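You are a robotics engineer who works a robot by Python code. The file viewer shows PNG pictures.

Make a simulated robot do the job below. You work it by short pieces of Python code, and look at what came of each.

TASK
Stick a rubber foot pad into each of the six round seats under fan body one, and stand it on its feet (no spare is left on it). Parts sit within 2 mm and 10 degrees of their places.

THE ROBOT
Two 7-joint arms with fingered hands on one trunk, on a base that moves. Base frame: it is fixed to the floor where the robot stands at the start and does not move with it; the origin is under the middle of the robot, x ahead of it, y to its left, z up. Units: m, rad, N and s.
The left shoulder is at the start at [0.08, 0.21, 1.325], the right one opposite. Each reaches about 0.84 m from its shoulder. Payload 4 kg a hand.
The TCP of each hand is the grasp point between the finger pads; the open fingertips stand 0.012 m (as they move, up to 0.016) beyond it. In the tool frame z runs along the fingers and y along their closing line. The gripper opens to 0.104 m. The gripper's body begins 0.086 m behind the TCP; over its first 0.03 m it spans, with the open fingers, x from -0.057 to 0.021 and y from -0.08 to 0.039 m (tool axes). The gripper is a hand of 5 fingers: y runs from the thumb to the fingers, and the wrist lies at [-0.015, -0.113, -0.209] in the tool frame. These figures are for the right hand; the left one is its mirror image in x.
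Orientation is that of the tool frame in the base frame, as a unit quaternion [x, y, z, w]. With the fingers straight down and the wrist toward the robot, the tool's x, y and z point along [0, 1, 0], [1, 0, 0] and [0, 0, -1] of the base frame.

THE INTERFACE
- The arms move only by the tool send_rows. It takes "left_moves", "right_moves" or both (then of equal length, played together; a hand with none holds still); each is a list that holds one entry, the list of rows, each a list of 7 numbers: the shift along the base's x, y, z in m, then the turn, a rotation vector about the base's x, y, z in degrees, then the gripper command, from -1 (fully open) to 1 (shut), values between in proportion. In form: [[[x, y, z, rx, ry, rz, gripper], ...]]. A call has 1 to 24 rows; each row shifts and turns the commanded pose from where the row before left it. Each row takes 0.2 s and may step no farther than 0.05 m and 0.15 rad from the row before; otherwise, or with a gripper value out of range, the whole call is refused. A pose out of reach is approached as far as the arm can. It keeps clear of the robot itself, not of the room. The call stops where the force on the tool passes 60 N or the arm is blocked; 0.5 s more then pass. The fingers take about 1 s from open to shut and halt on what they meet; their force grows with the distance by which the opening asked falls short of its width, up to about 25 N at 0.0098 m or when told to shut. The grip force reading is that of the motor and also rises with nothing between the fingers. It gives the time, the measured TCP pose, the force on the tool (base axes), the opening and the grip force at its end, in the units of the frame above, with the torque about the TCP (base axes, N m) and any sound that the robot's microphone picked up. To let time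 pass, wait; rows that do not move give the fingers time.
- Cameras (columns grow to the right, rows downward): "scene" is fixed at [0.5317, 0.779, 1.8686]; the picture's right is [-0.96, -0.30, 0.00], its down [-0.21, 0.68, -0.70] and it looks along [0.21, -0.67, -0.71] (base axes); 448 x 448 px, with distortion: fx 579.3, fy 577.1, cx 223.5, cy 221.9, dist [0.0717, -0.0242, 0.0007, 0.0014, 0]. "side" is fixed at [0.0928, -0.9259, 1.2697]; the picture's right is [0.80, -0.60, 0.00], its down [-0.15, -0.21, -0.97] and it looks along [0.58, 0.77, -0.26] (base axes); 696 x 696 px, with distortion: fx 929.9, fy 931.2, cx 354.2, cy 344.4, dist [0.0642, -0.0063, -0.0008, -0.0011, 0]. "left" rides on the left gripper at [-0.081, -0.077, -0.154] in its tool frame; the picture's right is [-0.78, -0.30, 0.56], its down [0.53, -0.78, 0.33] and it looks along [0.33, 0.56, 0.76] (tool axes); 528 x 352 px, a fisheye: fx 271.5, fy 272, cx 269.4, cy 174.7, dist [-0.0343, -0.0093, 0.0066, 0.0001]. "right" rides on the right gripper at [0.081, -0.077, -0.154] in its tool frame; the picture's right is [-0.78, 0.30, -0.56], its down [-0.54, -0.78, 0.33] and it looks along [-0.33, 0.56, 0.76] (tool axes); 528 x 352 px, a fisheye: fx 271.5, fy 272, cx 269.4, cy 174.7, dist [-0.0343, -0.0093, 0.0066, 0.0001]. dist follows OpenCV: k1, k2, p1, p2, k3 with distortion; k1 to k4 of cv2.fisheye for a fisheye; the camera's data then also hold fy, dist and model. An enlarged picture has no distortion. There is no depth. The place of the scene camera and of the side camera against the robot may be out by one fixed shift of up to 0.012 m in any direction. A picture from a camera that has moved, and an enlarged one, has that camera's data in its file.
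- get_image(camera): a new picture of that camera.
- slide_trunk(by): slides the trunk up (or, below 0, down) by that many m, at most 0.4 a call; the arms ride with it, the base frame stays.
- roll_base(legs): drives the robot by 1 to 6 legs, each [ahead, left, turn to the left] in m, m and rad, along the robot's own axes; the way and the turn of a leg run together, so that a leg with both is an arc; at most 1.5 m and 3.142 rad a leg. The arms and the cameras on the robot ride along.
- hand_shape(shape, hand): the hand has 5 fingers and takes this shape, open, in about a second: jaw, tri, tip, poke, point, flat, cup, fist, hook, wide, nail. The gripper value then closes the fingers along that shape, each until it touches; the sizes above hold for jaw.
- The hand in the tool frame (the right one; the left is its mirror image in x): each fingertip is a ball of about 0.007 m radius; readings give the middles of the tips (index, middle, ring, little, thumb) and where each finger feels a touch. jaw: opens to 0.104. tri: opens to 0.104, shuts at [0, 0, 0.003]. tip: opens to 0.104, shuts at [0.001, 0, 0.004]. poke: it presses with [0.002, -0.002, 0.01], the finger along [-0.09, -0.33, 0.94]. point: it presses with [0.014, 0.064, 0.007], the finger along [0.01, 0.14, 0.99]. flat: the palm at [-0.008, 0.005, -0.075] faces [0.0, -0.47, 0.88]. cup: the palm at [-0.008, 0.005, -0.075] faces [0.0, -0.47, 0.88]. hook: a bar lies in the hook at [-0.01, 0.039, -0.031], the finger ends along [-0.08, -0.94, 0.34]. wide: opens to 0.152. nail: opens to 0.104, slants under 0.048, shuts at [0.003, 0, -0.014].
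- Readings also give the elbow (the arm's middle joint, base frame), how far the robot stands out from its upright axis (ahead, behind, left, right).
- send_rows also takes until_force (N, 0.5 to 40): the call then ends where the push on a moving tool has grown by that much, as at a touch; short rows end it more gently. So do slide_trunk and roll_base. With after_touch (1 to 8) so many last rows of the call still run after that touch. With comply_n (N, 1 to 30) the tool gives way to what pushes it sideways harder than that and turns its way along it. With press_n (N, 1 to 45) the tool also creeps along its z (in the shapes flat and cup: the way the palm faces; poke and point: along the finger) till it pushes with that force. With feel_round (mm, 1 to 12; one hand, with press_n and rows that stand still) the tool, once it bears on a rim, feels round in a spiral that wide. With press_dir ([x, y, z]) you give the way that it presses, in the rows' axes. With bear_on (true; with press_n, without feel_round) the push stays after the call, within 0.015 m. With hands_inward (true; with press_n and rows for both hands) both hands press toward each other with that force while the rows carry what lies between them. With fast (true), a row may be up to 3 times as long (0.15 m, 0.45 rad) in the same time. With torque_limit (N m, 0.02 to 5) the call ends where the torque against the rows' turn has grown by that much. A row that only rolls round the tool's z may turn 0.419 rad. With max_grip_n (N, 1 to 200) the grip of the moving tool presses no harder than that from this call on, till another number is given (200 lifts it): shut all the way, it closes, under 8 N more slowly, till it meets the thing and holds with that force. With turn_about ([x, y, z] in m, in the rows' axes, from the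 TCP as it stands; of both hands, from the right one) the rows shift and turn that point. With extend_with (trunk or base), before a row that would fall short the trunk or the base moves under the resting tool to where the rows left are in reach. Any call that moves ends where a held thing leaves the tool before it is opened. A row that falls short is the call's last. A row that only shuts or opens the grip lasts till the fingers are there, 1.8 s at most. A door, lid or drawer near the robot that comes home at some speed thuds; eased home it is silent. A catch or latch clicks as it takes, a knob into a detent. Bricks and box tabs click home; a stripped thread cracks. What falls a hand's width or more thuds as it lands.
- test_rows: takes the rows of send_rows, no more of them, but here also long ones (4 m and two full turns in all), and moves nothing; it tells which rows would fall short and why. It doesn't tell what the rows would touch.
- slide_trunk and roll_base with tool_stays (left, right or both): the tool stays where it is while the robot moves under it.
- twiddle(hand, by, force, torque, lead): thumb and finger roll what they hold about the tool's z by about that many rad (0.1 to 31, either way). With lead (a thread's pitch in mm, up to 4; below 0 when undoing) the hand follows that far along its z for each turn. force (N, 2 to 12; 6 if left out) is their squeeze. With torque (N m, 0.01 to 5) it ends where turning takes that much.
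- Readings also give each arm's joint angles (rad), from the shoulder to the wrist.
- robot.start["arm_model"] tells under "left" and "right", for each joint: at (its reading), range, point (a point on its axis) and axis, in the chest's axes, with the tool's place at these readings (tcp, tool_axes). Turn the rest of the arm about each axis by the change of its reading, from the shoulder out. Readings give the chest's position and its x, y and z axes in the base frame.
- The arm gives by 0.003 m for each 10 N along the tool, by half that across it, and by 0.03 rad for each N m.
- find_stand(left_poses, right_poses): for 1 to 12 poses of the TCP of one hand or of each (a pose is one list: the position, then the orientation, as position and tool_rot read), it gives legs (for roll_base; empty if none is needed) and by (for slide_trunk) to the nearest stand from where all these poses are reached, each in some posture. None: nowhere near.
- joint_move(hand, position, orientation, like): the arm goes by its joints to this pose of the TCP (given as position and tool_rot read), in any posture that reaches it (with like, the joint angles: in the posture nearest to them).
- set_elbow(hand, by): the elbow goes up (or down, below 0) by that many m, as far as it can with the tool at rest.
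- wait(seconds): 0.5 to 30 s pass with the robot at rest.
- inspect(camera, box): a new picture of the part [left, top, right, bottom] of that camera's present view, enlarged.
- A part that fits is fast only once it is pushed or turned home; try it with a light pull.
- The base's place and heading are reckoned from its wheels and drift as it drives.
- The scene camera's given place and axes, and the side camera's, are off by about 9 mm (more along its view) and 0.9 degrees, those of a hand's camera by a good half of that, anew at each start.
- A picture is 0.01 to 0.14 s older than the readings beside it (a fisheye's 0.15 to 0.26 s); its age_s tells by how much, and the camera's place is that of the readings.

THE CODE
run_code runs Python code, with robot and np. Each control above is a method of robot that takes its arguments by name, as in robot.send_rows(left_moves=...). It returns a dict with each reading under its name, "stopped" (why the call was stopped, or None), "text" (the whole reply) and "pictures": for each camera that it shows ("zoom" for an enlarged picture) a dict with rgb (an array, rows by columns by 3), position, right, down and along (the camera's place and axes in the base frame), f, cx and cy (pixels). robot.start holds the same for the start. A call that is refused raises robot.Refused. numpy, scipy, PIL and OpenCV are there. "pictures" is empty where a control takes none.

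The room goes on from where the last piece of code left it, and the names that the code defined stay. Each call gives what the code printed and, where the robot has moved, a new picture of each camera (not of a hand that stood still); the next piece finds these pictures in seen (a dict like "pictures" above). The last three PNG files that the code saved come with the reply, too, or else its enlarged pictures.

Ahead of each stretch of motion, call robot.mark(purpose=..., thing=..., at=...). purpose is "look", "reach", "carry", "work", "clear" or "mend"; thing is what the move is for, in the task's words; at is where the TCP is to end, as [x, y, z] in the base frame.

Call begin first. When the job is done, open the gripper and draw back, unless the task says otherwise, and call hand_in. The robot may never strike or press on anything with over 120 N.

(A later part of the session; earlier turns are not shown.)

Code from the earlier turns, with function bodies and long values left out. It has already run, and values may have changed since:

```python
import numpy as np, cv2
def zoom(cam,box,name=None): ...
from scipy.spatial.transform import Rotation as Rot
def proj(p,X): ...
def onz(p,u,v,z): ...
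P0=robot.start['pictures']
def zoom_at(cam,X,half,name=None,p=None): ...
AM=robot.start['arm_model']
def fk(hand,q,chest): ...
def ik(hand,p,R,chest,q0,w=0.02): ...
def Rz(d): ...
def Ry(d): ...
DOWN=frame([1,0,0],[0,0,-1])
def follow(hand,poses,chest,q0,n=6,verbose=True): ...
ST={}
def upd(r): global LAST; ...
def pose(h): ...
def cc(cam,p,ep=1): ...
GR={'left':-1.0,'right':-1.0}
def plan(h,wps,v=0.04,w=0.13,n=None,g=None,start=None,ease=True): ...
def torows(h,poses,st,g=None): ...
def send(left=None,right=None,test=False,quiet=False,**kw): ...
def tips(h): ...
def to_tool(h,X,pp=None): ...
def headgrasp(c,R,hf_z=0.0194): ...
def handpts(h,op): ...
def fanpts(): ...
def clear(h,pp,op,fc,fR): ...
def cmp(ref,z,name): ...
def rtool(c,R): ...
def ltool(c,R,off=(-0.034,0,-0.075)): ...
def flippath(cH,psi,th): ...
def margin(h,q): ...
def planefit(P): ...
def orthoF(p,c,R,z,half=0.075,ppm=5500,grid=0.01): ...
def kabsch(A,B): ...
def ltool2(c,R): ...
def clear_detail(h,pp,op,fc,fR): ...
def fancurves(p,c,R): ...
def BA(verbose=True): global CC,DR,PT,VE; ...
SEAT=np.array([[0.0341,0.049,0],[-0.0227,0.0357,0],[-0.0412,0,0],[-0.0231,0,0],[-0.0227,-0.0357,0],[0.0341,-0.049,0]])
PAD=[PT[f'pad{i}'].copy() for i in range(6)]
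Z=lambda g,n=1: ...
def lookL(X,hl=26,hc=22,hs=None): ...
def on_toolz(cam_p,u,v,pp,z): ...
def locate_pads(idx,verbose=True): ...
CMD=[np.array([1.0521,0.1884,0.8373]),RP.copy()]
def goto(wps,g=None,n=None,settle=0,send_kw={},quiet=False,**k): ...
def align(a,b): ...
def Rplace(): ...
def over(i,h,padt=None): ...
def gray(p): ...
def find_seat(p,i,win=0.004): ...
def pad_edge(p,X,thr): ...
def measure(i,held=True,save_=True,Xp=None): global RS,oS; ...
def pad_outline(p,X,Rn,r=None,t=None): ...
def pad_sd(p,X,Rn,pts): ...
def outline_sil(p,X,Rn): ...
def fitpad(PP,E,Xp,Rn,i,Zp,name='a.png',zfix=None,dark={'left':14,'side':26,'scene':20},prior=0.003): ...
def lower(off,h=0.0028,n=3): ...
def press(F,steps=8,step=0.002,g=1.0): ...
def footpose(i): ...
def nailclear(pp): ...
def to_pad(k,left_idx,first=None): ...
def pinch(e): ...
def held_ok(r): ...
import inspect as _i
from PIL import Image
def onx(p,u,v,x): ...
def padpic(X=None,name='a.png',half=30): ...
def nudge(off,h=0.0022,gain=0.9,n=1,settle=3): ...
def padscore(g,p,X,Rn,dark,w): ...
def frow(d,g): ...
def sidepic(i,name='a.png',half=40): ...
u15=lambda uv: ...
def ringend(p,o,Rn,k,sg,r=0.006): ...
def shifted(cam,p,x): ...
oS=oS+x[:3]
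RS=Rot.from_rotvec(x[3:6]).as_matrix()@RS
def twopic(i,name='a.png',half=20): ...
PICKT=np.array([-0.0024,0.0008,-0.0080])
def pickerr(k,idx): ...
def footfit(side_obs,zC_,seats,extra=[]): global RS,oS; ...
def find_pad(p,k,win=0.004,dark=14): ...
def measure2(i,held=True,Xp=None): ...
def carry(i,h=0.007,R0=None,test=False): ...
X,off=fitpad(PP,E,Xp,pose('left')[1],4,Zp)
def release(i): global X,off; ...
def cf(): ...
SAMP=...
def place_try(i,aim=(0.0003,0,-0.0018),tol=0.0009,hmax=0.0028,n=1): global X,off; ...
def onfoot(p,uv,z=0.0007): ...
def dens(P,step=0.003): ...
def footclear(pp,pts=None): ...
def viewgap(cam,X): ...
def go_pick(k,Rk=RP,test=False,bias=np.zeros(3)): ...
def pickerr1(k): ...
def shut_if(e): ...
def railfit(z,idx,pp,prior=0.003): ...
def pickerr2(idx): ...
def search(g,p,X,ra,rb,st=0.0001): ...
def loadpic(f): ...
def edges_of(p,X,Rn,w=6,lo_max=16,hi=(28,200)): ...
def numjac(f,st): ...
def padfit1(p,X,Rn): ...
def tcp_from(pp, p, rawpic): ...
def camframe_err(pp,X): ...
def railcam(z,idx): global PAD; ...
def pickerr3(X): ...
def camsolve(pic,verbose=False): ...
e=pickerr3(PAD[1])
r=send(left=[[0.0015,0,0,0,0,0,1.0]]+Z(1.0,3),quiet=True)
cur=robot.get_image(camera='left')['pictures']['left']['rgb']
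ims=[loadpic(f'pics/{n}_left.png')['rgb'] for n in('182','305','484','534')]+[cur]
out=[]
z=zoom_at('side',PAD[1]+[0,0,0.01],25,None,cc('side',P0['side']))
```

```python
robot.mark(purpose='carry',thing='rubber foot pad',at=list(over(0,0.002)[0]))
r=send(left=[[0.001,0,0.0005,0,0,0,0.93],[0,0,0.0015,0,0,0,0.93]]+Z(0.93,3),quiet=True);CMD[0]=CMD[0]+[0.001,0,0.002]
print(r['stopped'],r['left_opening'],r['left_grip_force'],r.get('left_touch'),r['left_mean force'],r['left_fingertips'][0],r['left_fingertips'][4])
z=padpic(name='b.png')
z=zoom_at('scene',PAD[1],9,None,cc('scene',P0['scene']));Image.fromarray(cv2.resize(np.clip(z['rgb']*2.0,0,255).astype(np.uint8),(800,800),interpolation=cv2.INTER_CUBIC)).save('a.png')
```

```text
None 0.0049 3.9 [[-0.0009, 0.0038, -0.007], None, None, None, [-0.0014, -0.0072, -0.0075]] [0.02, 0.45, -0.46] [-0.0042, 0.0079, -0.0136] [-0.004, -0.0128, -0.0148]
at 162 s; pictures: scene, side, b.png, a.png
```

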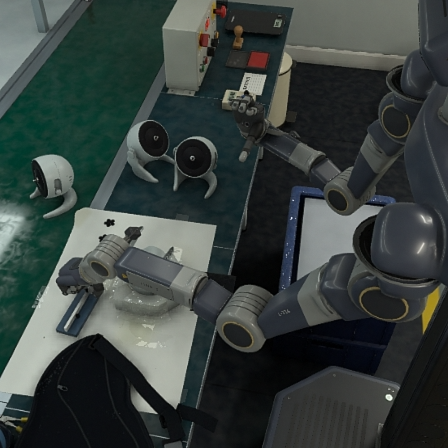

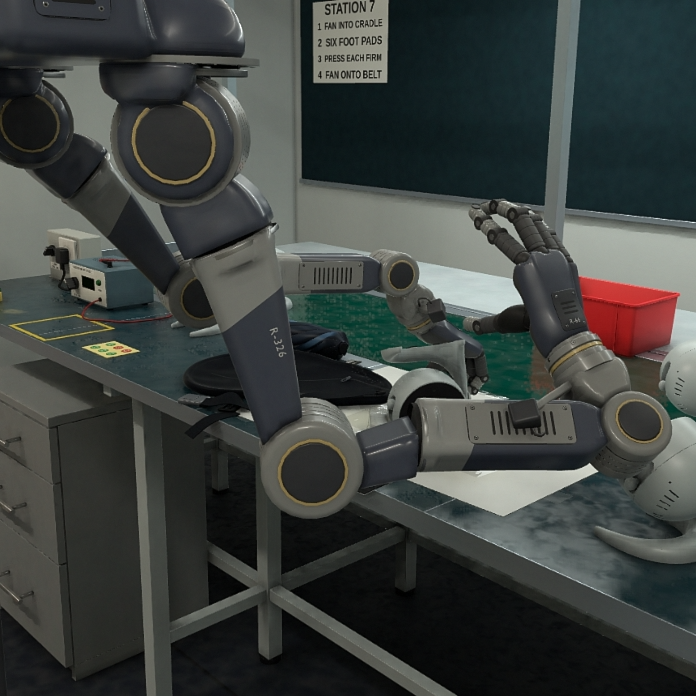

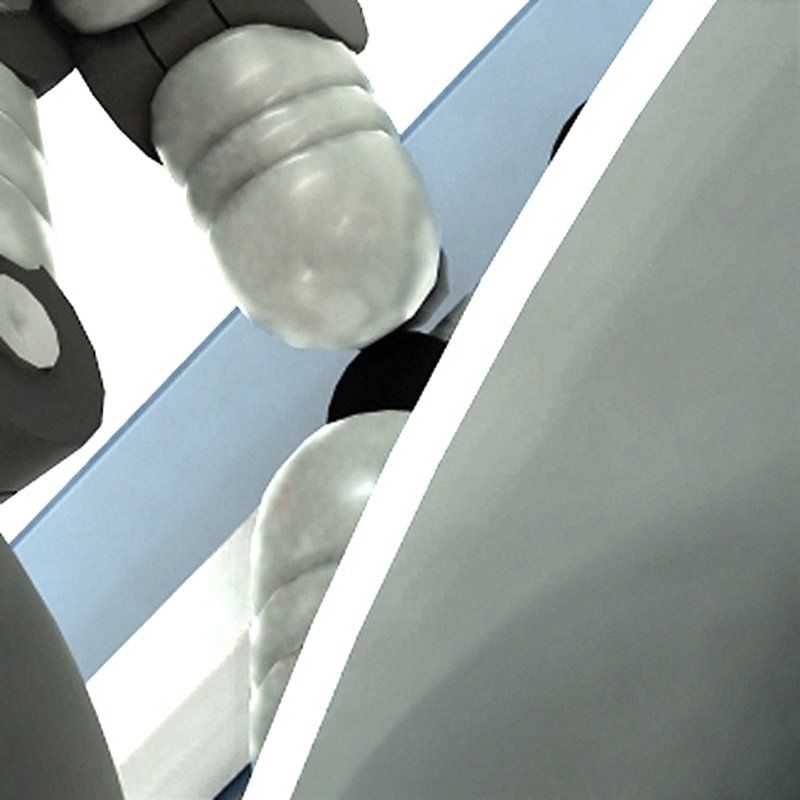

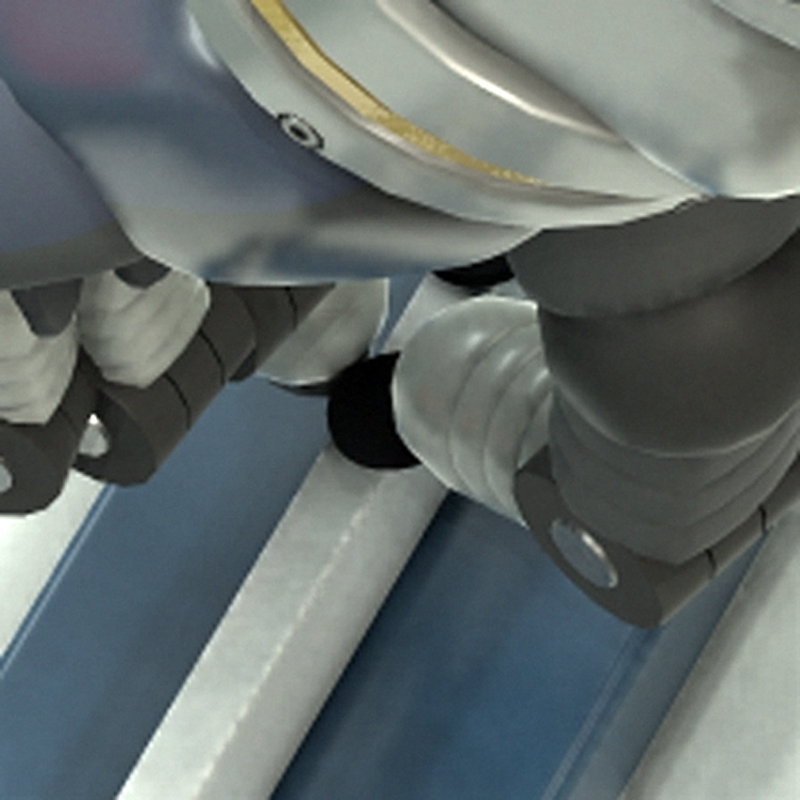

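```python
def carry(i,h=0.008,R0=None,test=False,pre_dz=(0.003,0.010,0.026),via=None):
    R0=CMD[1] if R0 is None else R0;g=GR['left']
    robot.mark(purpose='carry',thing='rubber foot pad',at=list(over(i,0.002)[0]))
    tp,tR=over(i,h);p0=CMD[0]
    pre=[(p0+[0,0,dz],R0) for dz in pre_dz]
    mR=Rot.from_rotvec(0.6*Rot.from_matrix(tR@R0.T).as_rotvec()).as_matrix()@R0
    mid=np.array([0.5*(1.03+tp[0]),0.5*(max(p0[1],0.09)+tp[1])+0.005,max(0.955,tp[2]+0.025)])
    wps=[(np.array([1.042,max(p0[1]-0.008,0.085),0.905]),R0),(mid,mR)] if via is None else via
    wps=wps+[(tp-RS[:,2]*0.012,tR),(tp,tR)]
    poses,_=plan('left',wps,start=pre[-1]);poses=pre+poses;print('clear',[int(footclear(q).min()*1e3) for q in poses])
    if test: return
    r=send(left=torows('left',poses,tuple(CMD),g)+Z(g,3),quiet=True)
    if r['stopped']: CMD[0],CMD[1]=pose('left')
    else: CMD[0],CMD[1]=tp,tR
    print(r['stopped'],r['left_opening'],r['left_grip_force'],r.get('left_touch'),np.round((pose('left')[0]-CMD[0])*1e3,1));return r
def look(i):
    global off,X
    PP,E,Xp,Zp=measure2(i); X,off=fitpad(PP,E,Xp,pose('left')[1],i,Zp);SAMP.append(off-cf())
def place_try(i,aim=(0.0003,0,-0.0018),tol=0.0009,hmax=0.0028,n=1):
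    w=0.6**np.arange(len(SAMP))[::-1];m=(np.array(SAMP)*w[:,None]).sum(0)/w.sum()
    d=np.array(aim)-(m+cf());print('step mm',np.round(d*1e3,1))
    r=goto([(CMD[0]+RS@d,CMD[1])],n=n,g=GR['left'],settle=3,quiet=True);print('F',r['left_mean force'],r['left_opening'])
    look(i)
    land=off[:2]+np.array([-0.33,0.05])*max(0,-off[2]-0.0009);print('would land',np.round(land*1e3,1))
    if np.hypot(*land)<tol and off[2]>-hmax: release(i)
PADT=np.array([-0.0016,-0.001,-0.0072])
r=carry(0);SAMP=[]
if not r['stopped']: look(0);print(to_tool('left',X))
```

```text
clear [24, 30, 35, 35, 34, 33, 41, 47, 47, 38, 21, 7]
stopped in row 6 (left hand): the held thing left the tool; the commanded pose is now the measured one 0.0043 0.0 None [0. 0. 0.]
at 164 s; pictures: scene, left, side
```

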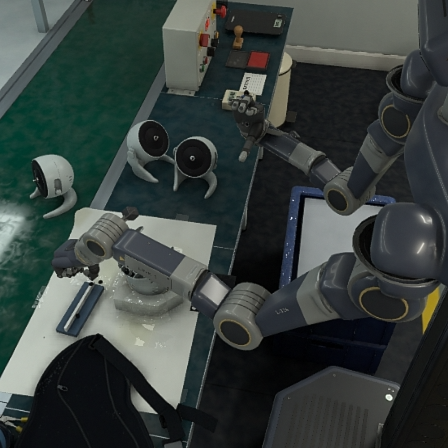

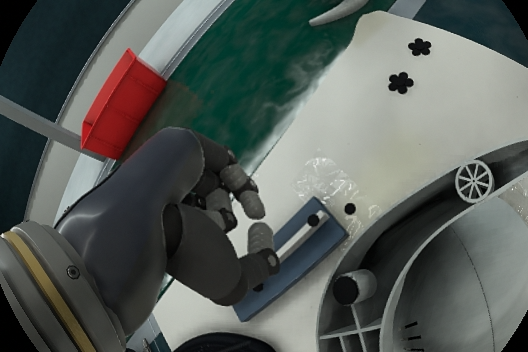

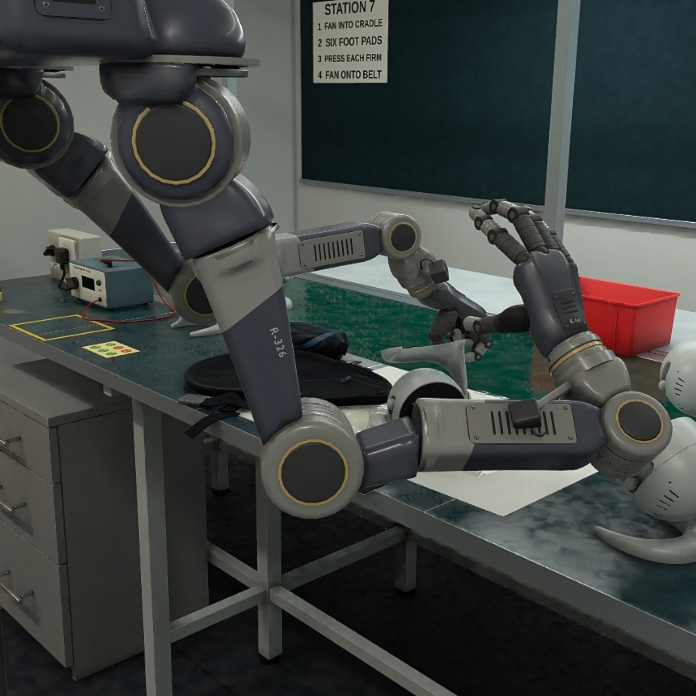

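```python
r=upd(robot.wait(seconds=0.5));print(pose('left')[0],r['text'][-400:])
rawp=robot.get_image(camera='left')['pictures']['left'];raw=cc('left',rawp)
zA=zoom('left',[295,170,375,250]);zB=zoom('left',[220,245,300,325])
Xa=onz(raw,350,209,0.782);print(Xa)
zC_=zoom_at('scene',Xa,30,None,cc('scene',P0['scene']))
Image.fromarray(np.hstack([cv2.resize(np.clip(z['rgb']*2.0,0,255).astype(np.uint8),(700,700),interpolation=cv2.INTER_CUBIC) for z in(zA,zB)])).save('a.png')
Image.fromarray(np.hstack([cv2.resize(np.clip(z['rgb']*g_,0,255).astype(np.uint8),(700,700),interpolation=cv2.INTER_CUBIC) for z,g_ in((zA,10.0),(zC_,1.6))])).save('b.png')
```

```text
[1.0522 0.0894 0.8559] 0.021], [0.0, -0.0623, 0.0005]]
right_joint angles: [0.613, 0.421, -0.098, 1.121, 2.416, -1.974, -1.255]
right_elbow: [0.5254, -0.2625, 0.9459]
trunk travel left (down, up): [-0.604, 0.236]
robot x, y, heading: [0.3637, 0.0036, -0.001]
stands out: [0.741, 0.27, 0.28, 0.478]
chest position: [0.3664, 0.0056, 1.2289]
chest axes: [[1.0, -0.0044, -0.0029], [0.0044, 1.0, 0.0006], [0.0029, -0.0006, 1.0]]
[1.0479 0.0426 0.782 ]
at 164 s; pictures: scene, side, a.png, b.png
```

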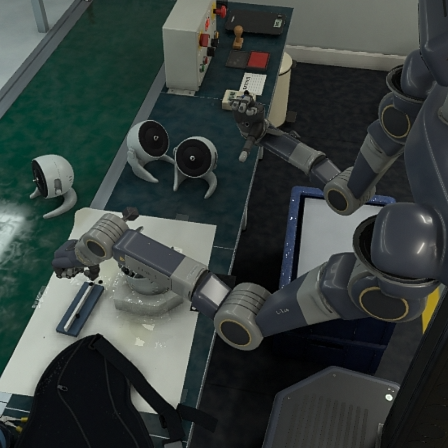

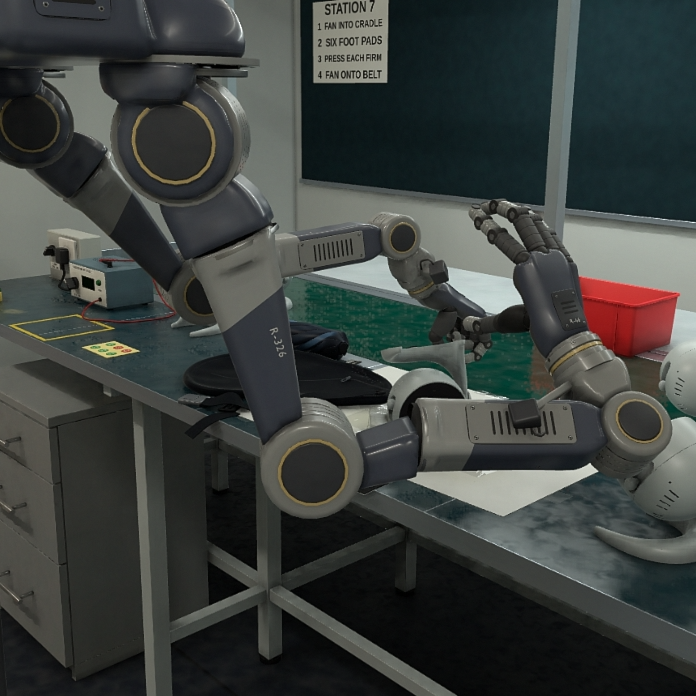

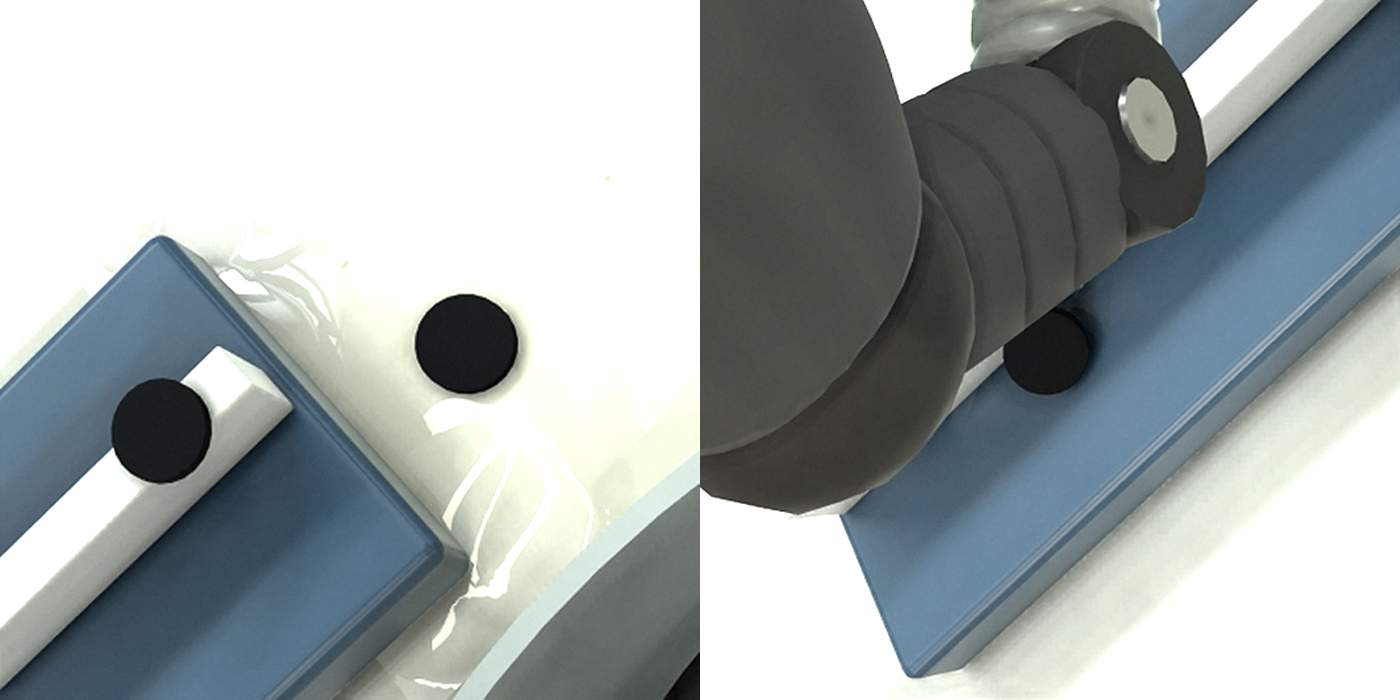

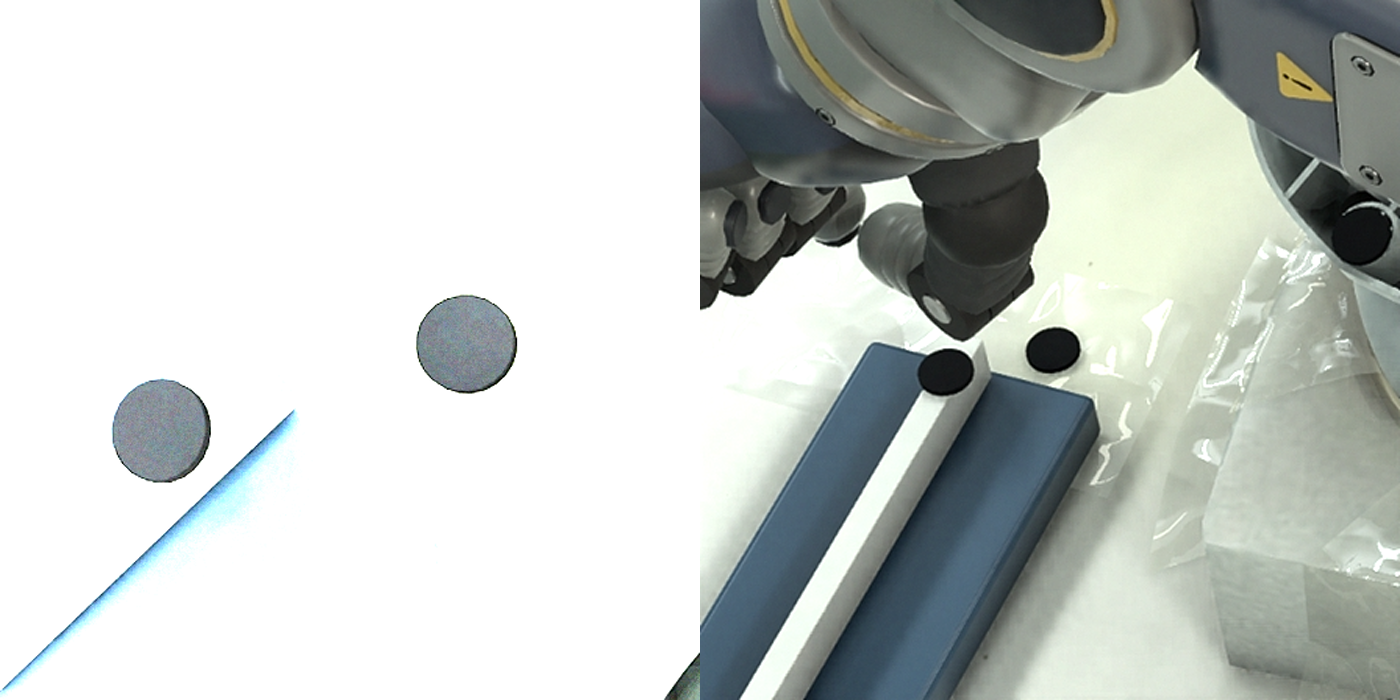

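```python
sc=cc('scene',robot.get_image(camera='scene')['pictures']['scene'])
zz=zoom('scene',[0,230,220,448]);pz_=cc('scene',zz)
im=cv2.resize(np.clip(zz['rgb']*1.8,0,255).astype(np.uint8),None,fx=2.3,fy=2.3,interpolation=cv2.INTER_CUBIC)
for x in np.arange(0.75,1.16,0.05):
    for y in np.arange(0.0,0.46,0.05):
        u,v=(proj(pz_,[x,y,0.781])[0]+.5)*2.3;cv2.circle(im,(int(u),int(v)),2,(255,0,0),-1);cv2.putText(im,f'{x:.2f},{y:.2f}',(int(u)+3,int(v)),0,0.36,(255,80,0),1)
Image.fromarray(im).save('a.png')
def quat(R): return Rot.from_matrix(R).as_quat().tolist()
for nm,P_,yw in(('pad0',PAD[0],-90),('pad0',PAD[0],-80),('lean',np.array([1.038,0.155,0.794]),-90),('lean',np.array([1.038,0.155,0.794]),-80),('paper',np.array([0.985,0.14,0.782]),-60)):
    R=Rz(yw)@DOWN;t=P_-R@PICKT
    print(nm,yw,robot.find_stand(left_poses=[list(map(float,t))+quat(R)])['text'].replace('\n',' | ')[:260])
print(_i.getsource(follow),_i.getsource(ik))
```

```text
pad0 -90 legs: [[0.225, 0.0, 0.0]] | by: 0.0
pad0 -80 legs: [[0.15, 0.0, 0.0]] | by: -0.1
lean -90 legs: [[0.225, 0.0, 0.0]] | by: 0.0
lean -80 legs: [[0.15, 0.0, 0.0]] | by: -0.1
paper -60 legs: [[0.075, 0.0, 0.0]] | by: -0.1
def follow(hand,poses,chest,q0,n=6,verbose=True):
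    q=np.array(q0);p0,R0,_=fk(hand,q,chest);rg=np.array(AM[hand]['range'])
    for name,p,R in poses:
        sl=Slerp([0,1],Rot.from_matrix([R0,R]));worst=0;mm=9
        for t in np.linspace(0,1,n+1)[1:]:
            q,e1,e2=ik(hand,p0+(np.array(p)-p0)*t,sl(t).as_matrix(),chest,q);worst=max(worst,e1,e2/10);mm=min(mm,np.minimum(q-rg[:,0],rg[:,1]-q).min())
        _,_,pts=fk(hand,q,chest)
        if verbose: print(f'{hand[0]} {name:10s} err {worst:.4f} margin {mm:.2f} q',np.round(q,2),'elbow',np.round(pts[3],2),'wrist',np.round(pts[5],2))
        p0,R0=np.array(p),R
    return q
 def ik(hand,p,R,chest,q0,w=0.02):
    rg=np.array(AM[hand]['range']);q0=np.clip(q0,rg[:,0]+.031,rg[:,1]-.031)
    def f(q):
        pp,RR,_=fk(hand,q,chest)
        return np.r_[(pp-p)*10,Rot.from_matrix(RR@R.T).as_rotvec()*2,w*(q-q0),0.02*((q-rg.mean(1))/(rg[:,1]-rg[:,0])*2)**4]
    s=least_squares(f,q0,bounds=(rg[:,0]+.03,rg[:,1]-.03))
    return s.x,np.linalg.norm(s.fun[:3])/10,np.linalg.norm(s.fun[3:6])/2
at 164 s; pictures: scene, side, a.png
```

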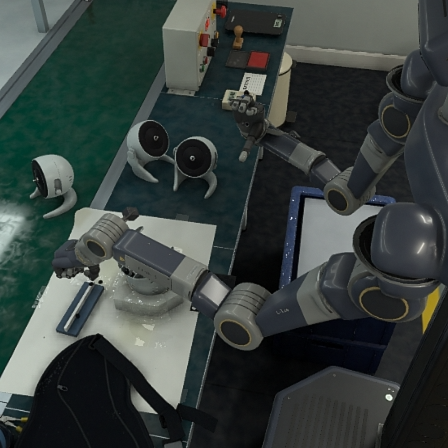

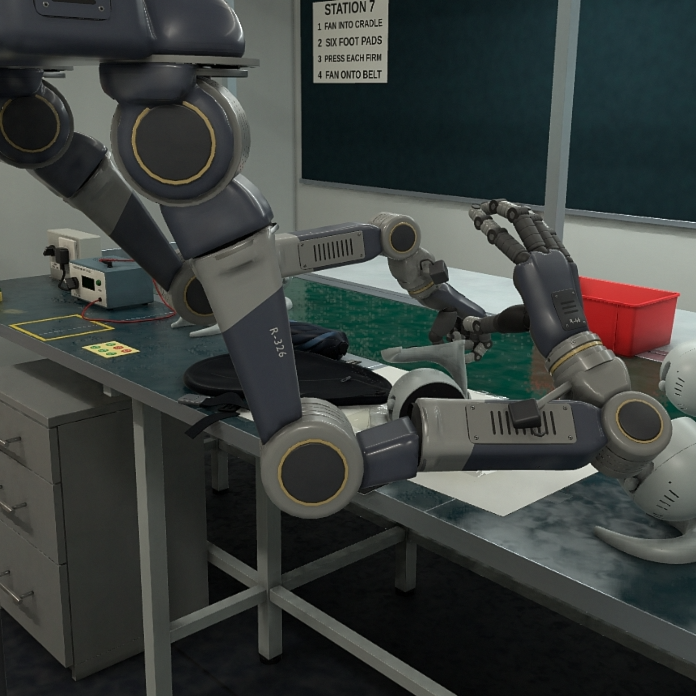

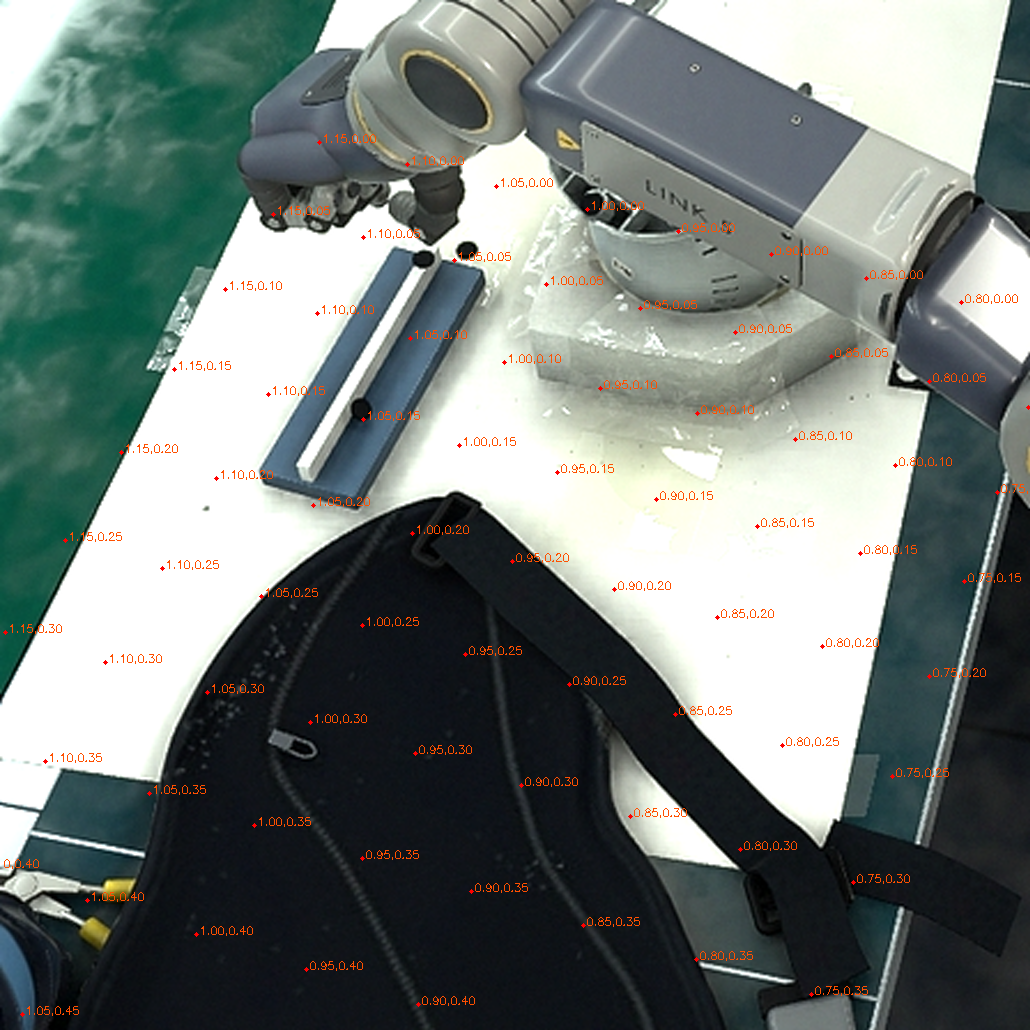

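```python
zz=zoom('scene',[200,170,448,448]);Image.fromarray(cv2.resize(np.clip(zz['rgb']*2.2,0,255).astype(np.uint8),None,fx=2.2,fy=2.2,interpolation=cv2.INTER_CUBIC)).save('a.png')
for z_ in(0.0,0.2,0.3,0.4): print(z_,[np.round(onz(sc,u,v,z_)[:2],2).tolist() for u,v in((292,187),(395,196),(280,300),(300,385),(335,367),(410,385),(265,447))])
print(np.array(AM['left']['range']).round(2).tolist());print(ST['left_joint angles'],ST['chest position'])
ch=np.array(ST['chest position']);q0=np.array(ST['left_joint angles'])
try:
    _,_,pts=fk('left',q0,ch);print(np.round(pts,3))
except Exception as ex: print(ex)
```

```text
0.0 [[0.79, -1.28], [0.32, -1.36], [0.7, -0.61], [0.55, -0.28], [0.45, -0.38], [0.19, -0.39], [0.62, -0.03]]
0.2 [[0.77, -1.06], [0.34, -1.13], [0.68, -0.46], [0.55, -0.16], [0.46, -0.26], [0.22, -0.27], [0.61, 0.06]]
0.3 [[0.75, -0.95], [0.36, -1.02], [0.67, -0.39], [0.55, -0.11], [0.46, -0.2], [0.24, -0.2], [0.6, 0.1]]
0.4 [[0.74, -0.84], [0.37, -0.9], [0.66, -0.32], [0.55, -0.05], [0.46, -0.13], [0.26, -0.14], [0.6, 0.15]]
[[-1.87, 1.87], [-1.15, 2.16], [-2.57, 2.57], [0.03, 2.57], [-2.86, 2.86], [-2.01, 2.01], [-3.0, 3.0]]
[-0.11, 0.845, -0.12, 0.84, 0.131, -1.031, -0.07] [0.3664, 0.0056, 1.2289]
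[[0.443 0.216 1.299]
 [0.443 0.216 1.229]
 [0.51  0.208 1.17 ]
 [0.654 0.195 1.016]
 [0.745 0.175 1.046]
 [0.943 0.134 1.069]
 [0.985 0.124 1.014]]
at 164 s; pictures: a.png
```

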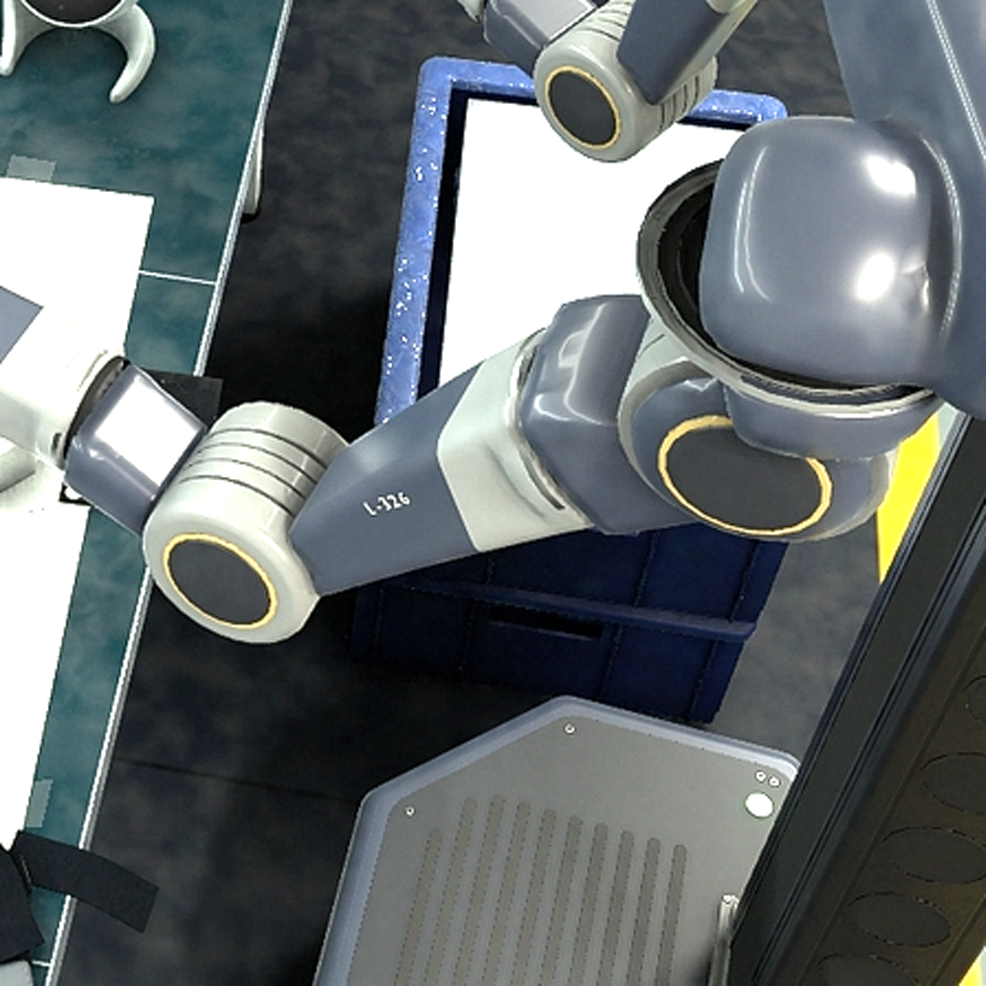

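```python
def Rpl(yw): return align(np.array([0,0,-1.]),RS[:,2])@Rz(yw)@DOWN
def ov(i,yw,h=0.002): R=Rpl(yw);return oS+RS@(SEAT[i]+[0,0,-h])-R@PADT,R
PADT=np.array([-0.002,0.0008,-0.0072])
def pk(P_,yw): R=Rz(yw)@DOWN;return np.array(P_)-R@PADT,R
Rlean=Ry(-45)@Rz(-90)@DOWN;print(Rlean[:,2])
PT=np.array([-0.014,0.064,0.014])
def pt(P_,yw): R=Rz(yw)@DOWN;return np.array(P_)-R@PT,R
def diag(a,b):
    A,B=oS+RS@SEAT[a],oS+RS@SEAT[b];y=(B-A)/np.linalg.norm(B-A);z=RS[:,2];R=np.c_[np.cross(y,z),y,z];return (A+B)/2-z*0.011,R
for nm,dch,ywp in(('base+8',[0.08,0,0],-80),('trunk-13',[0,0,-0.13],-65)):
    print(nm);c_=ch+dch
    q,_,_=ik('left',*pose('left'),c_,q0)
    seq=[('pad0',*pk(PAD[0],ywp)),('s0 -30',*ov(0,-30)),('diag04',*diag(0,4)),('lean',np.array([1.0455,0.155,0.7975])-Rlean@PADT,Rlean),('s1',*ov(1,-30)),('drag0',*pt([1.047,0.043,0.783],-70)),('drag1',*pt([0.96,0.145,0.783],-70)),('pick',*pk([0.96,0.145,0.782],-45)),('s5',*ov(5,-30)),('diag15',*diag(1,5))]
    follow('left',seq,c_,q)
```

```text
[ 0.7071  0.     -0.7071]
base+8
l pad0       err 0.0000 margin 0.46 q [-0.01  0.93 -0.18  0.5   0.79 -1.29 -1.45] elbow [0.75 0.22 1.03] wrist [1.05 0.19 1.01]
l s0 -30     err 0.0000 margin 0.55 q [ 0.02  0.17 -0.2   1.94  0.51 -1.46 -0.11] elbow [0.56 0.22 0.93] wrist [0.8  0.17 1.1 ]
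l diag04     err 0.0000 margin 0.37 q [-0.11  0.39 -0.27  1.84  0.05 -1.64  0.71] elbow [0.62 0.21 0.94] wrist [0.83 0.11 1.14]
l lean       err 0.0000 margin 0.58 q [ 0.39  0.4  -0.38  1.15  1.   -0.97 -2.18] elbow [0.61 0.26 0.95] wrist [0.91 0.27 0.95]
l s1         err 0.0000 margin 0.57 q [ 0.29  0.24 -0.33  1.81  0.63 -1.44 -0.25] elbow [0.57 0.24 0.93] wrist [0.83 0.22 1.08]
l drag0      err 0.0000 margin 0.59 q [ 0.21  0.78 -0.49  0.79  0.94 -1.24 -1.21] elbow [0.72 0.27 1.  ] wrist [1.01 0.22 1.01]
l drag1      err 0.0000 margin 0.55 q [ 0.65  0.54 -0.63  1.2   0.93 -1.46 -1.29] elbow [0.63 0.31 0.96] wrist [0.93 0.32 1.01]
l pick       err 0.0000 margin 0.60 q [ 0.58  0.37 -0.72  1.35  0.66 -1.14 -0.74] elbow [0.6  0.28 0.94] wrist [0.89 0.24 0.98]
l s5         err 0.0000 margin 0.76 q [ 0.29  0.55 -0.7   1.58  0.67 -1.25  0.1 ] elbow [0.66 0.27 0.97] wrist [0.89 0.14 1.11]
l diag15     err 0.0000 margin 0.67 q [ 0.54  0.57 -0.78  1.56  1.1  -1.34 -0.51] elbow [0.65 0.31 0.97] wrist [0.9  0.21 1.1 ]
trunk-13
l pad0       err 0.0000 margin 0.30 q [-0.05  1.24 -0.07  0.34  0.65 -1.28 -1.15] elbow [0.72 0.2  0.98] wrist [1.02 0.18 1.01]
l s0 -30     err 0.0000 margin 0.32 q [ 0.11  0.73 -0.3   1.74  0.68 -1.69  0.13] elbow [0.63 0.24 0.86] wrist [0.8  0.17 1.1 ]
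l diag04     err 0.0000 margin 0.31 q [ 0.29  1.11 -0.85  1.56  0.66 -1.7   1.07] elbow [0.69 0.31 0.95] wrist [0.83 0.11 1.14]
l lean       err 0.0000 margin 0.52 q [ 0.61  0.98 -1.13  1.06  1.45 -0.81 -1.78] elbow [0.63 0.37 0.93] wrist [0.91 0.27 0.95]
l s1         err 0.0000 margin 0.76 q [ 0.68  1.05 -1.06  1.61  1.17 -1.25  0.25] elbow [0.63 0.39 0.94] wrist [0.83 0.22 1.08]
l drag0      err 0.0000 margin 0.39 q [ 0.19  1.29 -1.    0.43  1.52 -1.24 -1.17] elbow [0.72 0.29 1.01] wrist [1.01 0.22 1.01]
l drag1      err 0.0000 margin 0.54 q [ 0.68  1.12 -1.12  1.02  1.51 -1.34 -1.05] elbow [0.64 0.4  0.96] wrist [0.93 0.32 1.01]
l pick       err 0.0000 margin 0.72 q [ 0.66  1.04 -1.25  1.25  1.18 -1.06 -0.36] elbow [0.63 0.39 0.94] wrist [0.89 0.24 0.98]
l s5         err 0.0000 margin 0.88 q [ 0.39  1.25 -1.09  1.31  1.21 -1.13  0.34] elbow [0.7  0.34 1.  ] wrist [0.89 0.14 1.11]
l diag15     err 0.0000 margin 0.79 q [ 0.52  1.19 -1.01  1.28  1.55 -1.22 -0.34] elbow [0.67 0.37 0.98] wrist [0.9  0.21 1.1 ]
at 164 s; pictures: none, as the robot has not moved
```

```python
qr=np.array(ST['right_joint angles']);sp=cc('side',robot.get_image(camera='side')['pictures']['side'])
im=np.clip(sp['rgb']*1.5,0,255).astype(np.uint8).copy()
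def drawarm(im,pts,tcp,col):
    P_=np.r_[pts[[1,3,5,6]],[tcp]]
    for a,b in zip(P_[:-1],P_[1:]):
        for t in np.linspace(0,1,8):
            X_=a+(b-a)*t;u,v=proj(sp,X_)[0];cv2.circle(im,(int(u),int(v)),int(0.04*sp['f']/((X_-sp['position'])@sp['along'])),col,1)
t_,_,pts=fk('right',qr,ch+[0.08,0,0]);drawarm(im,pts,t_,(255,0,0));print(np.round(pts,2),t_)
q2,e1,e2=ik('right',*pose('right'),ch+[0.08,0,0],qr);t_,_,pts=fk('right',q2,ch+[0.08,0,0]);drawarm(im,pts,t_,(0,255,0));print(np.round(q2,2),e1,np.round(pts,2))
Image.fromarray(im).save('a.png')
```

```text
[[ 0.52 -0.2   1.3 ]
 [ 0.52 -0.2   1.23]
 [ 0.55 -0.23  1.15]
 [ 0.61 -0.27  0.95]
 [ 0.69 -0.31  0.96]
 [ 0.87 -0.42  0.96]
 [ 0.87 -0.36  1.01]] [ 0.8538 -0.2181  1.0913]
[ 1.11  0.22 -0.53  1.39  2.51 -1.98 -1.18] 0.00010746318438786576 [[ 0.52 -0.2   1.3 ]
 [ 0.52 -0.2   1.23]
 [ 0.53 -0.22  1.14]
 [ 0.54 -0.25  0.93]
 [ 0.62 -0.3   0.95]
 [ 0.79 -0.42  0.96]
 [ 0.79 -0.36  1.  ]]
at 164 s; pictures: a.png
```

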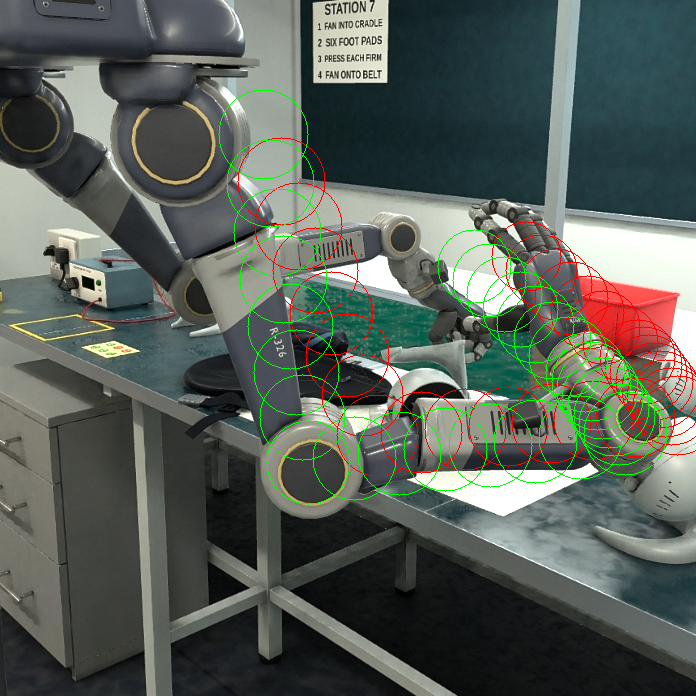

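```python
robot.mark(purpose='reach',thing='rubber foot pad',at=list(PAD[0]))
pb=pose('left')[0].copy();pr_=pose('right')[0].copy()
r=upd(robot.roll_base(legs=[[0.08,0,0]],tool_stays='both'))
print(r['stopped'],r['robot x, y, heading'],r['chest position'],pose('left')[0]-pb,pose('right')[0]-pr_,r['left_joint angles'],r['right_joint angles'],r['left_elbow'],r['right_elbow'])
r=upd(robot.wait(seconds=0.5))
CMD[0],CMD[1]=pose('left')[0].copy(),pose('left')[1].copy()
for yw in(-90,-80,-70):
    p_,R_=pk(PAD[0],yw);send(left=torows('left',[(p_,R_)],tuple(CMD),0.8),test=True);print(yw,np.round(footclear((p_,R_))[10:]*1e3))
```

```text
None [0.4414, 0.0058, -0.005] [0.4423, 0.0063, 1.2291] [-0.0039 -0.0006  0.0018] [-0.0032 -0.0008 -0.0007] [-0.105, 0.572, -0.134, 1.281, 0.087, -1.199, -0.023] [0.85, 0.201, -0.215, 1.398, 2.471, -2.011, -1.122] [0.6676, 0.2048, 0.9659] [0.5438, -0.2369, 0.9314]
every row is in reach
left fingertips at the last pose, as now bent (base frame): [[1.052, 0.063, 0.812], [1.065, 0.076, 0.845], [1.081, 0.079, 0.853], [1.092, 0.08, 0.86], [1.053, 0.082, 0.813]]
-90 [ 72.  83. 104.  73.  86.]
every row is in reach
left fingertips at the last pose, as now bent (base frame): [[1.053, 0.063, 0.812], [1.064, 0.078, 0.845], [1.079, 0.084, 0.853], [1.09, 0.086, 0.86], [1.051, 0.082, 0.813]]
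-80 [66. 75. 96. 59. 74.]
every row is in reach
left fingertips at the last pose, as now bent (base frame): [[1.055, 0.063, 0.812], [1.062, 0.079, 0.845], [1.076, 0.088, 0.853], [1.086, 0.092, 0.86], [1.049, 0.081, 0.813]]
-70 [60. 67. 85. 47. 64.]
at 167 s; pictures: scene, side
```

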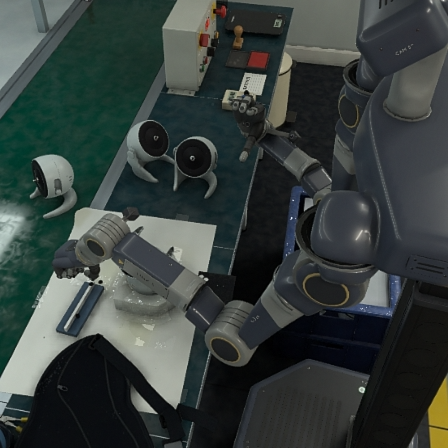

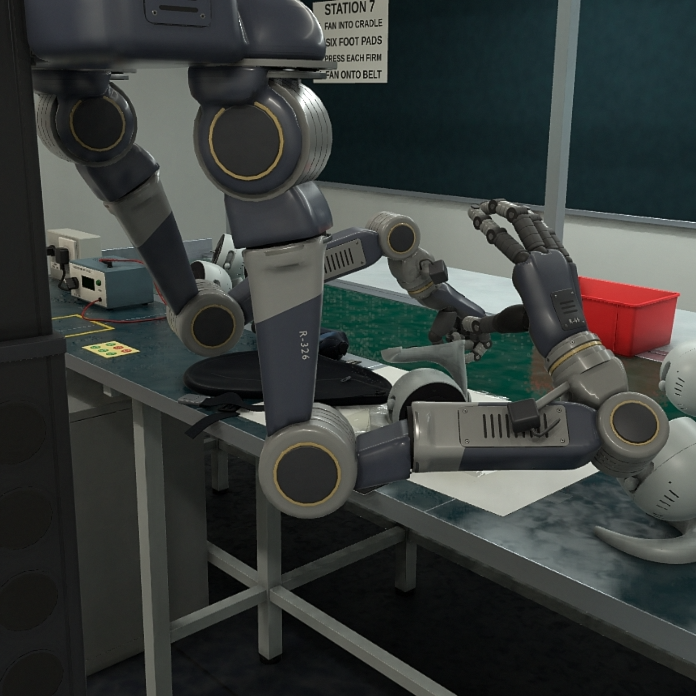

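```python
pA=cc('left',zA);s7=528/700
dA=None
def padxy(z,cam,X,ra=0.004):
    p=cc(cam,z);g=cv2.GaussianBlur(z['rgb'].astype(np.float32).max(2),(0,0),0.8)
    dk={'left':22,'scene':30}[cam]
    b=max(((padscore(g,p,X+[a,b,0],np.eye(3),dk,3),a,b) for a in np.arange(-ra,ra,.0005) for b in np.arange(-ra,ra,.0005)))
    b=max(((padscore(g,p,X+[a+b[1],c+b[2],0],np.eye(3),dk,1.2),a+b[1],c+b[2]) for a in np.arange(-.0005,.00051,.0001) for c in np.arange(-.0005,.00051,.0001)))
    return X+[b[1],b[2],0],b[0]
X0,sc0=padxy(zA,'left',PAD[0]);dA=X0-PAD[0];print('before drive',dA,sc0)
print('rail end',[np.round(onz(pA,u*s7,v*s7,0.805)-dA,4) for u,v in((218,347),(255,372))],'base corners',[np.round(onz(pA,u*s7,v*s7,0.793)-dA,4) for u,v in((160,237),(441,548))],'foot',np.round(onz(pA,468*s7,572*s7,0.781)-dA,4))
Xa,_=padxy(zA,'left',np.array([1.0479,0.0426,0.782]));PAPER=Xa-dA;print('paper pad',PAPER)
zsc=zoom_at('scene',PAPER,20,None,cc('scene',P0['scene']));print('scene',padxy(zsc,'scene',PAPER),padxy(zsc,'scene',PAD[0]))
rawp=robot.get_image(camera='left')['pictures']['left'];raw=cc('left',rawp);zN=zoom('left',[295,170,375,250])
X0,_=padxy(zN,'left',PAD[0],0.006);Xn,_=padxy(zN,'left',PAPER,0.006);print('after drive',X0-PAD[0],Xn-PAPER)
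_=measure2(0,held=False)
```

```text
before drive [-0.0006 -0.0004  0.    ] 0.8593753
rail end [array([1.0552, 0.0605, 0.805 ]), array([1.0503, 0.0593, 0.805 ])] base corners [array([1.0758, 0.059 , 0.793 ]), array([1.0283, 0.0587, 0.793 ])] foot [1.0285 0.06   0.781 ]
paper pad [1.0462 0.0433 0.782 ]
scene (array([1.0458, 0.0432, 0.782 ]), np.float32(0.97570306)) (array([1.0523, 0.0708, 0.8059]), np.float32(0.966605))
after drive [-0.0002 -0.0008  0.    ] [-0.0003 -0.0009  0.    ]
marks [(1, 6.8), (2, 1.0), (3, 0.9), (4, 0.9), (5, 10.9)] res [-0.1 -0.1 -0.2  0.5  0.3  0.1  0.1  0.1  0.  -0. ] cam [-0.3  0.5 -0. ] [-0.   -0.01  0.05]
at 167 s; pictures: 599_zoom.png, 600_zoom.png, 601_zoom.png
```

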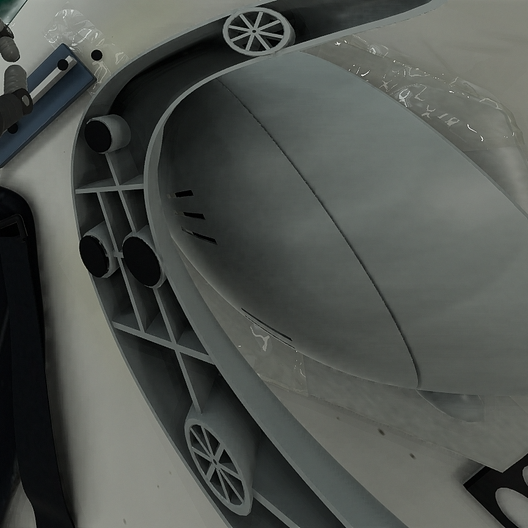

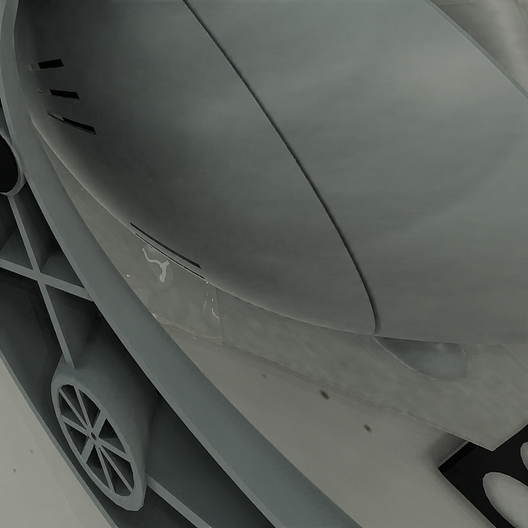

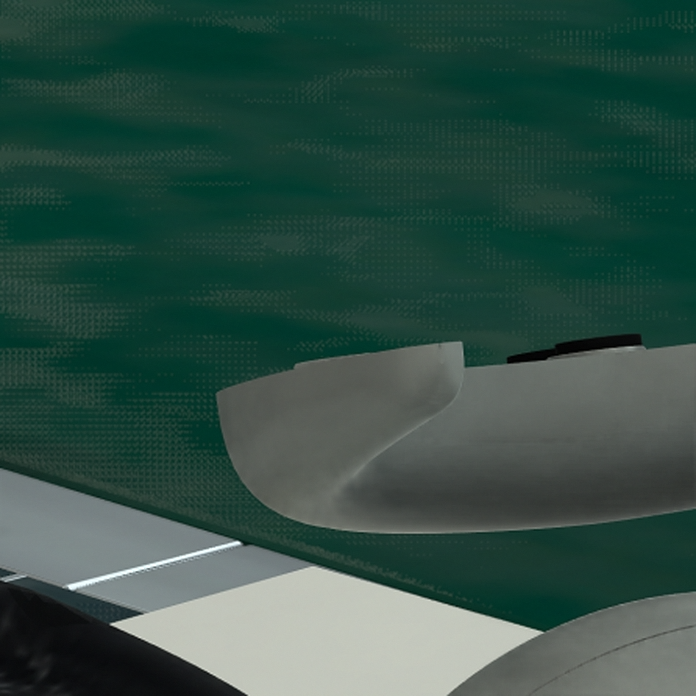

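```python
R90=Rz(-90)@DOWN
CMD[0]=CMD[0]+[0.001,0,-0.0005]
t=PAD[0]+[0,0,0.004]-R90@np.array([-0.0018,0.001,-0.0072])
robot.mark(purpose='reach',thing='rubber foot pad',at=list(t))
wps=[(t+[0,0.003,0.022],Rz(-80)@DOWN),(t,R90)]
poses,_=plan('left',wps,start=tuple(CMD));print([int(footclear(q).min()*1e3) for q in poses])
r=goto(wps,g=0.765,settle=3,quiet=True,send_kw=dict(max_grip_n=5));print(r['stopped'],np.round((pose('left')[0]-CMD[0])*1e3,1),r['left_opening'],r['left_fingertips'][0],r['left_fingertips'][4],np.degrees(Rot.from_matrix(pose('left')[1]@R90.T).as_rotvec()))
def padview(X,name='a.png',half=36):
    raw=cc('left',robot.get_image(camera='left')['pictures']['left']);z=zoom_at('left',X,half,None,raw);zs=zoom_at('scene',X,14,None,cc('scene',P0['scene']))
    Image.fromarray(np.hstack([cv2.resize(np.clip(q['rgb']*2.0,0,255).astype(np.uint8),(760,760),interpolation=cv2.INTER_CUBIC) for q in(z,zs)])).save(name);return raw,z,zs
raw,z,zs=padview(PAD[0])
Xs,sc_=padxy(z,'left',PAD[0]);print(Xs-PAD[0],sc_,'CT frame',np.round((camframe_err(raw,Xs)+PICKT)*1e3,1))
```

```text
[34, 39, 44, 47, 49, 52, 55, 58, 61, 64, 70, 71]
None [ 1.1 -0.3 -1.9] 0.0112 [-0.0031, 0.0132, -0.0134] [-0.0031, -0.0136, -0.0154] [-0.3438  0.1146 -0.1146]
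[-0.0011 -0.0003  0.    ] 0.7870862 CT frame [-5.8  2.5 -5.5]
at 170 s; pictures: scene, left, side, a.png
```

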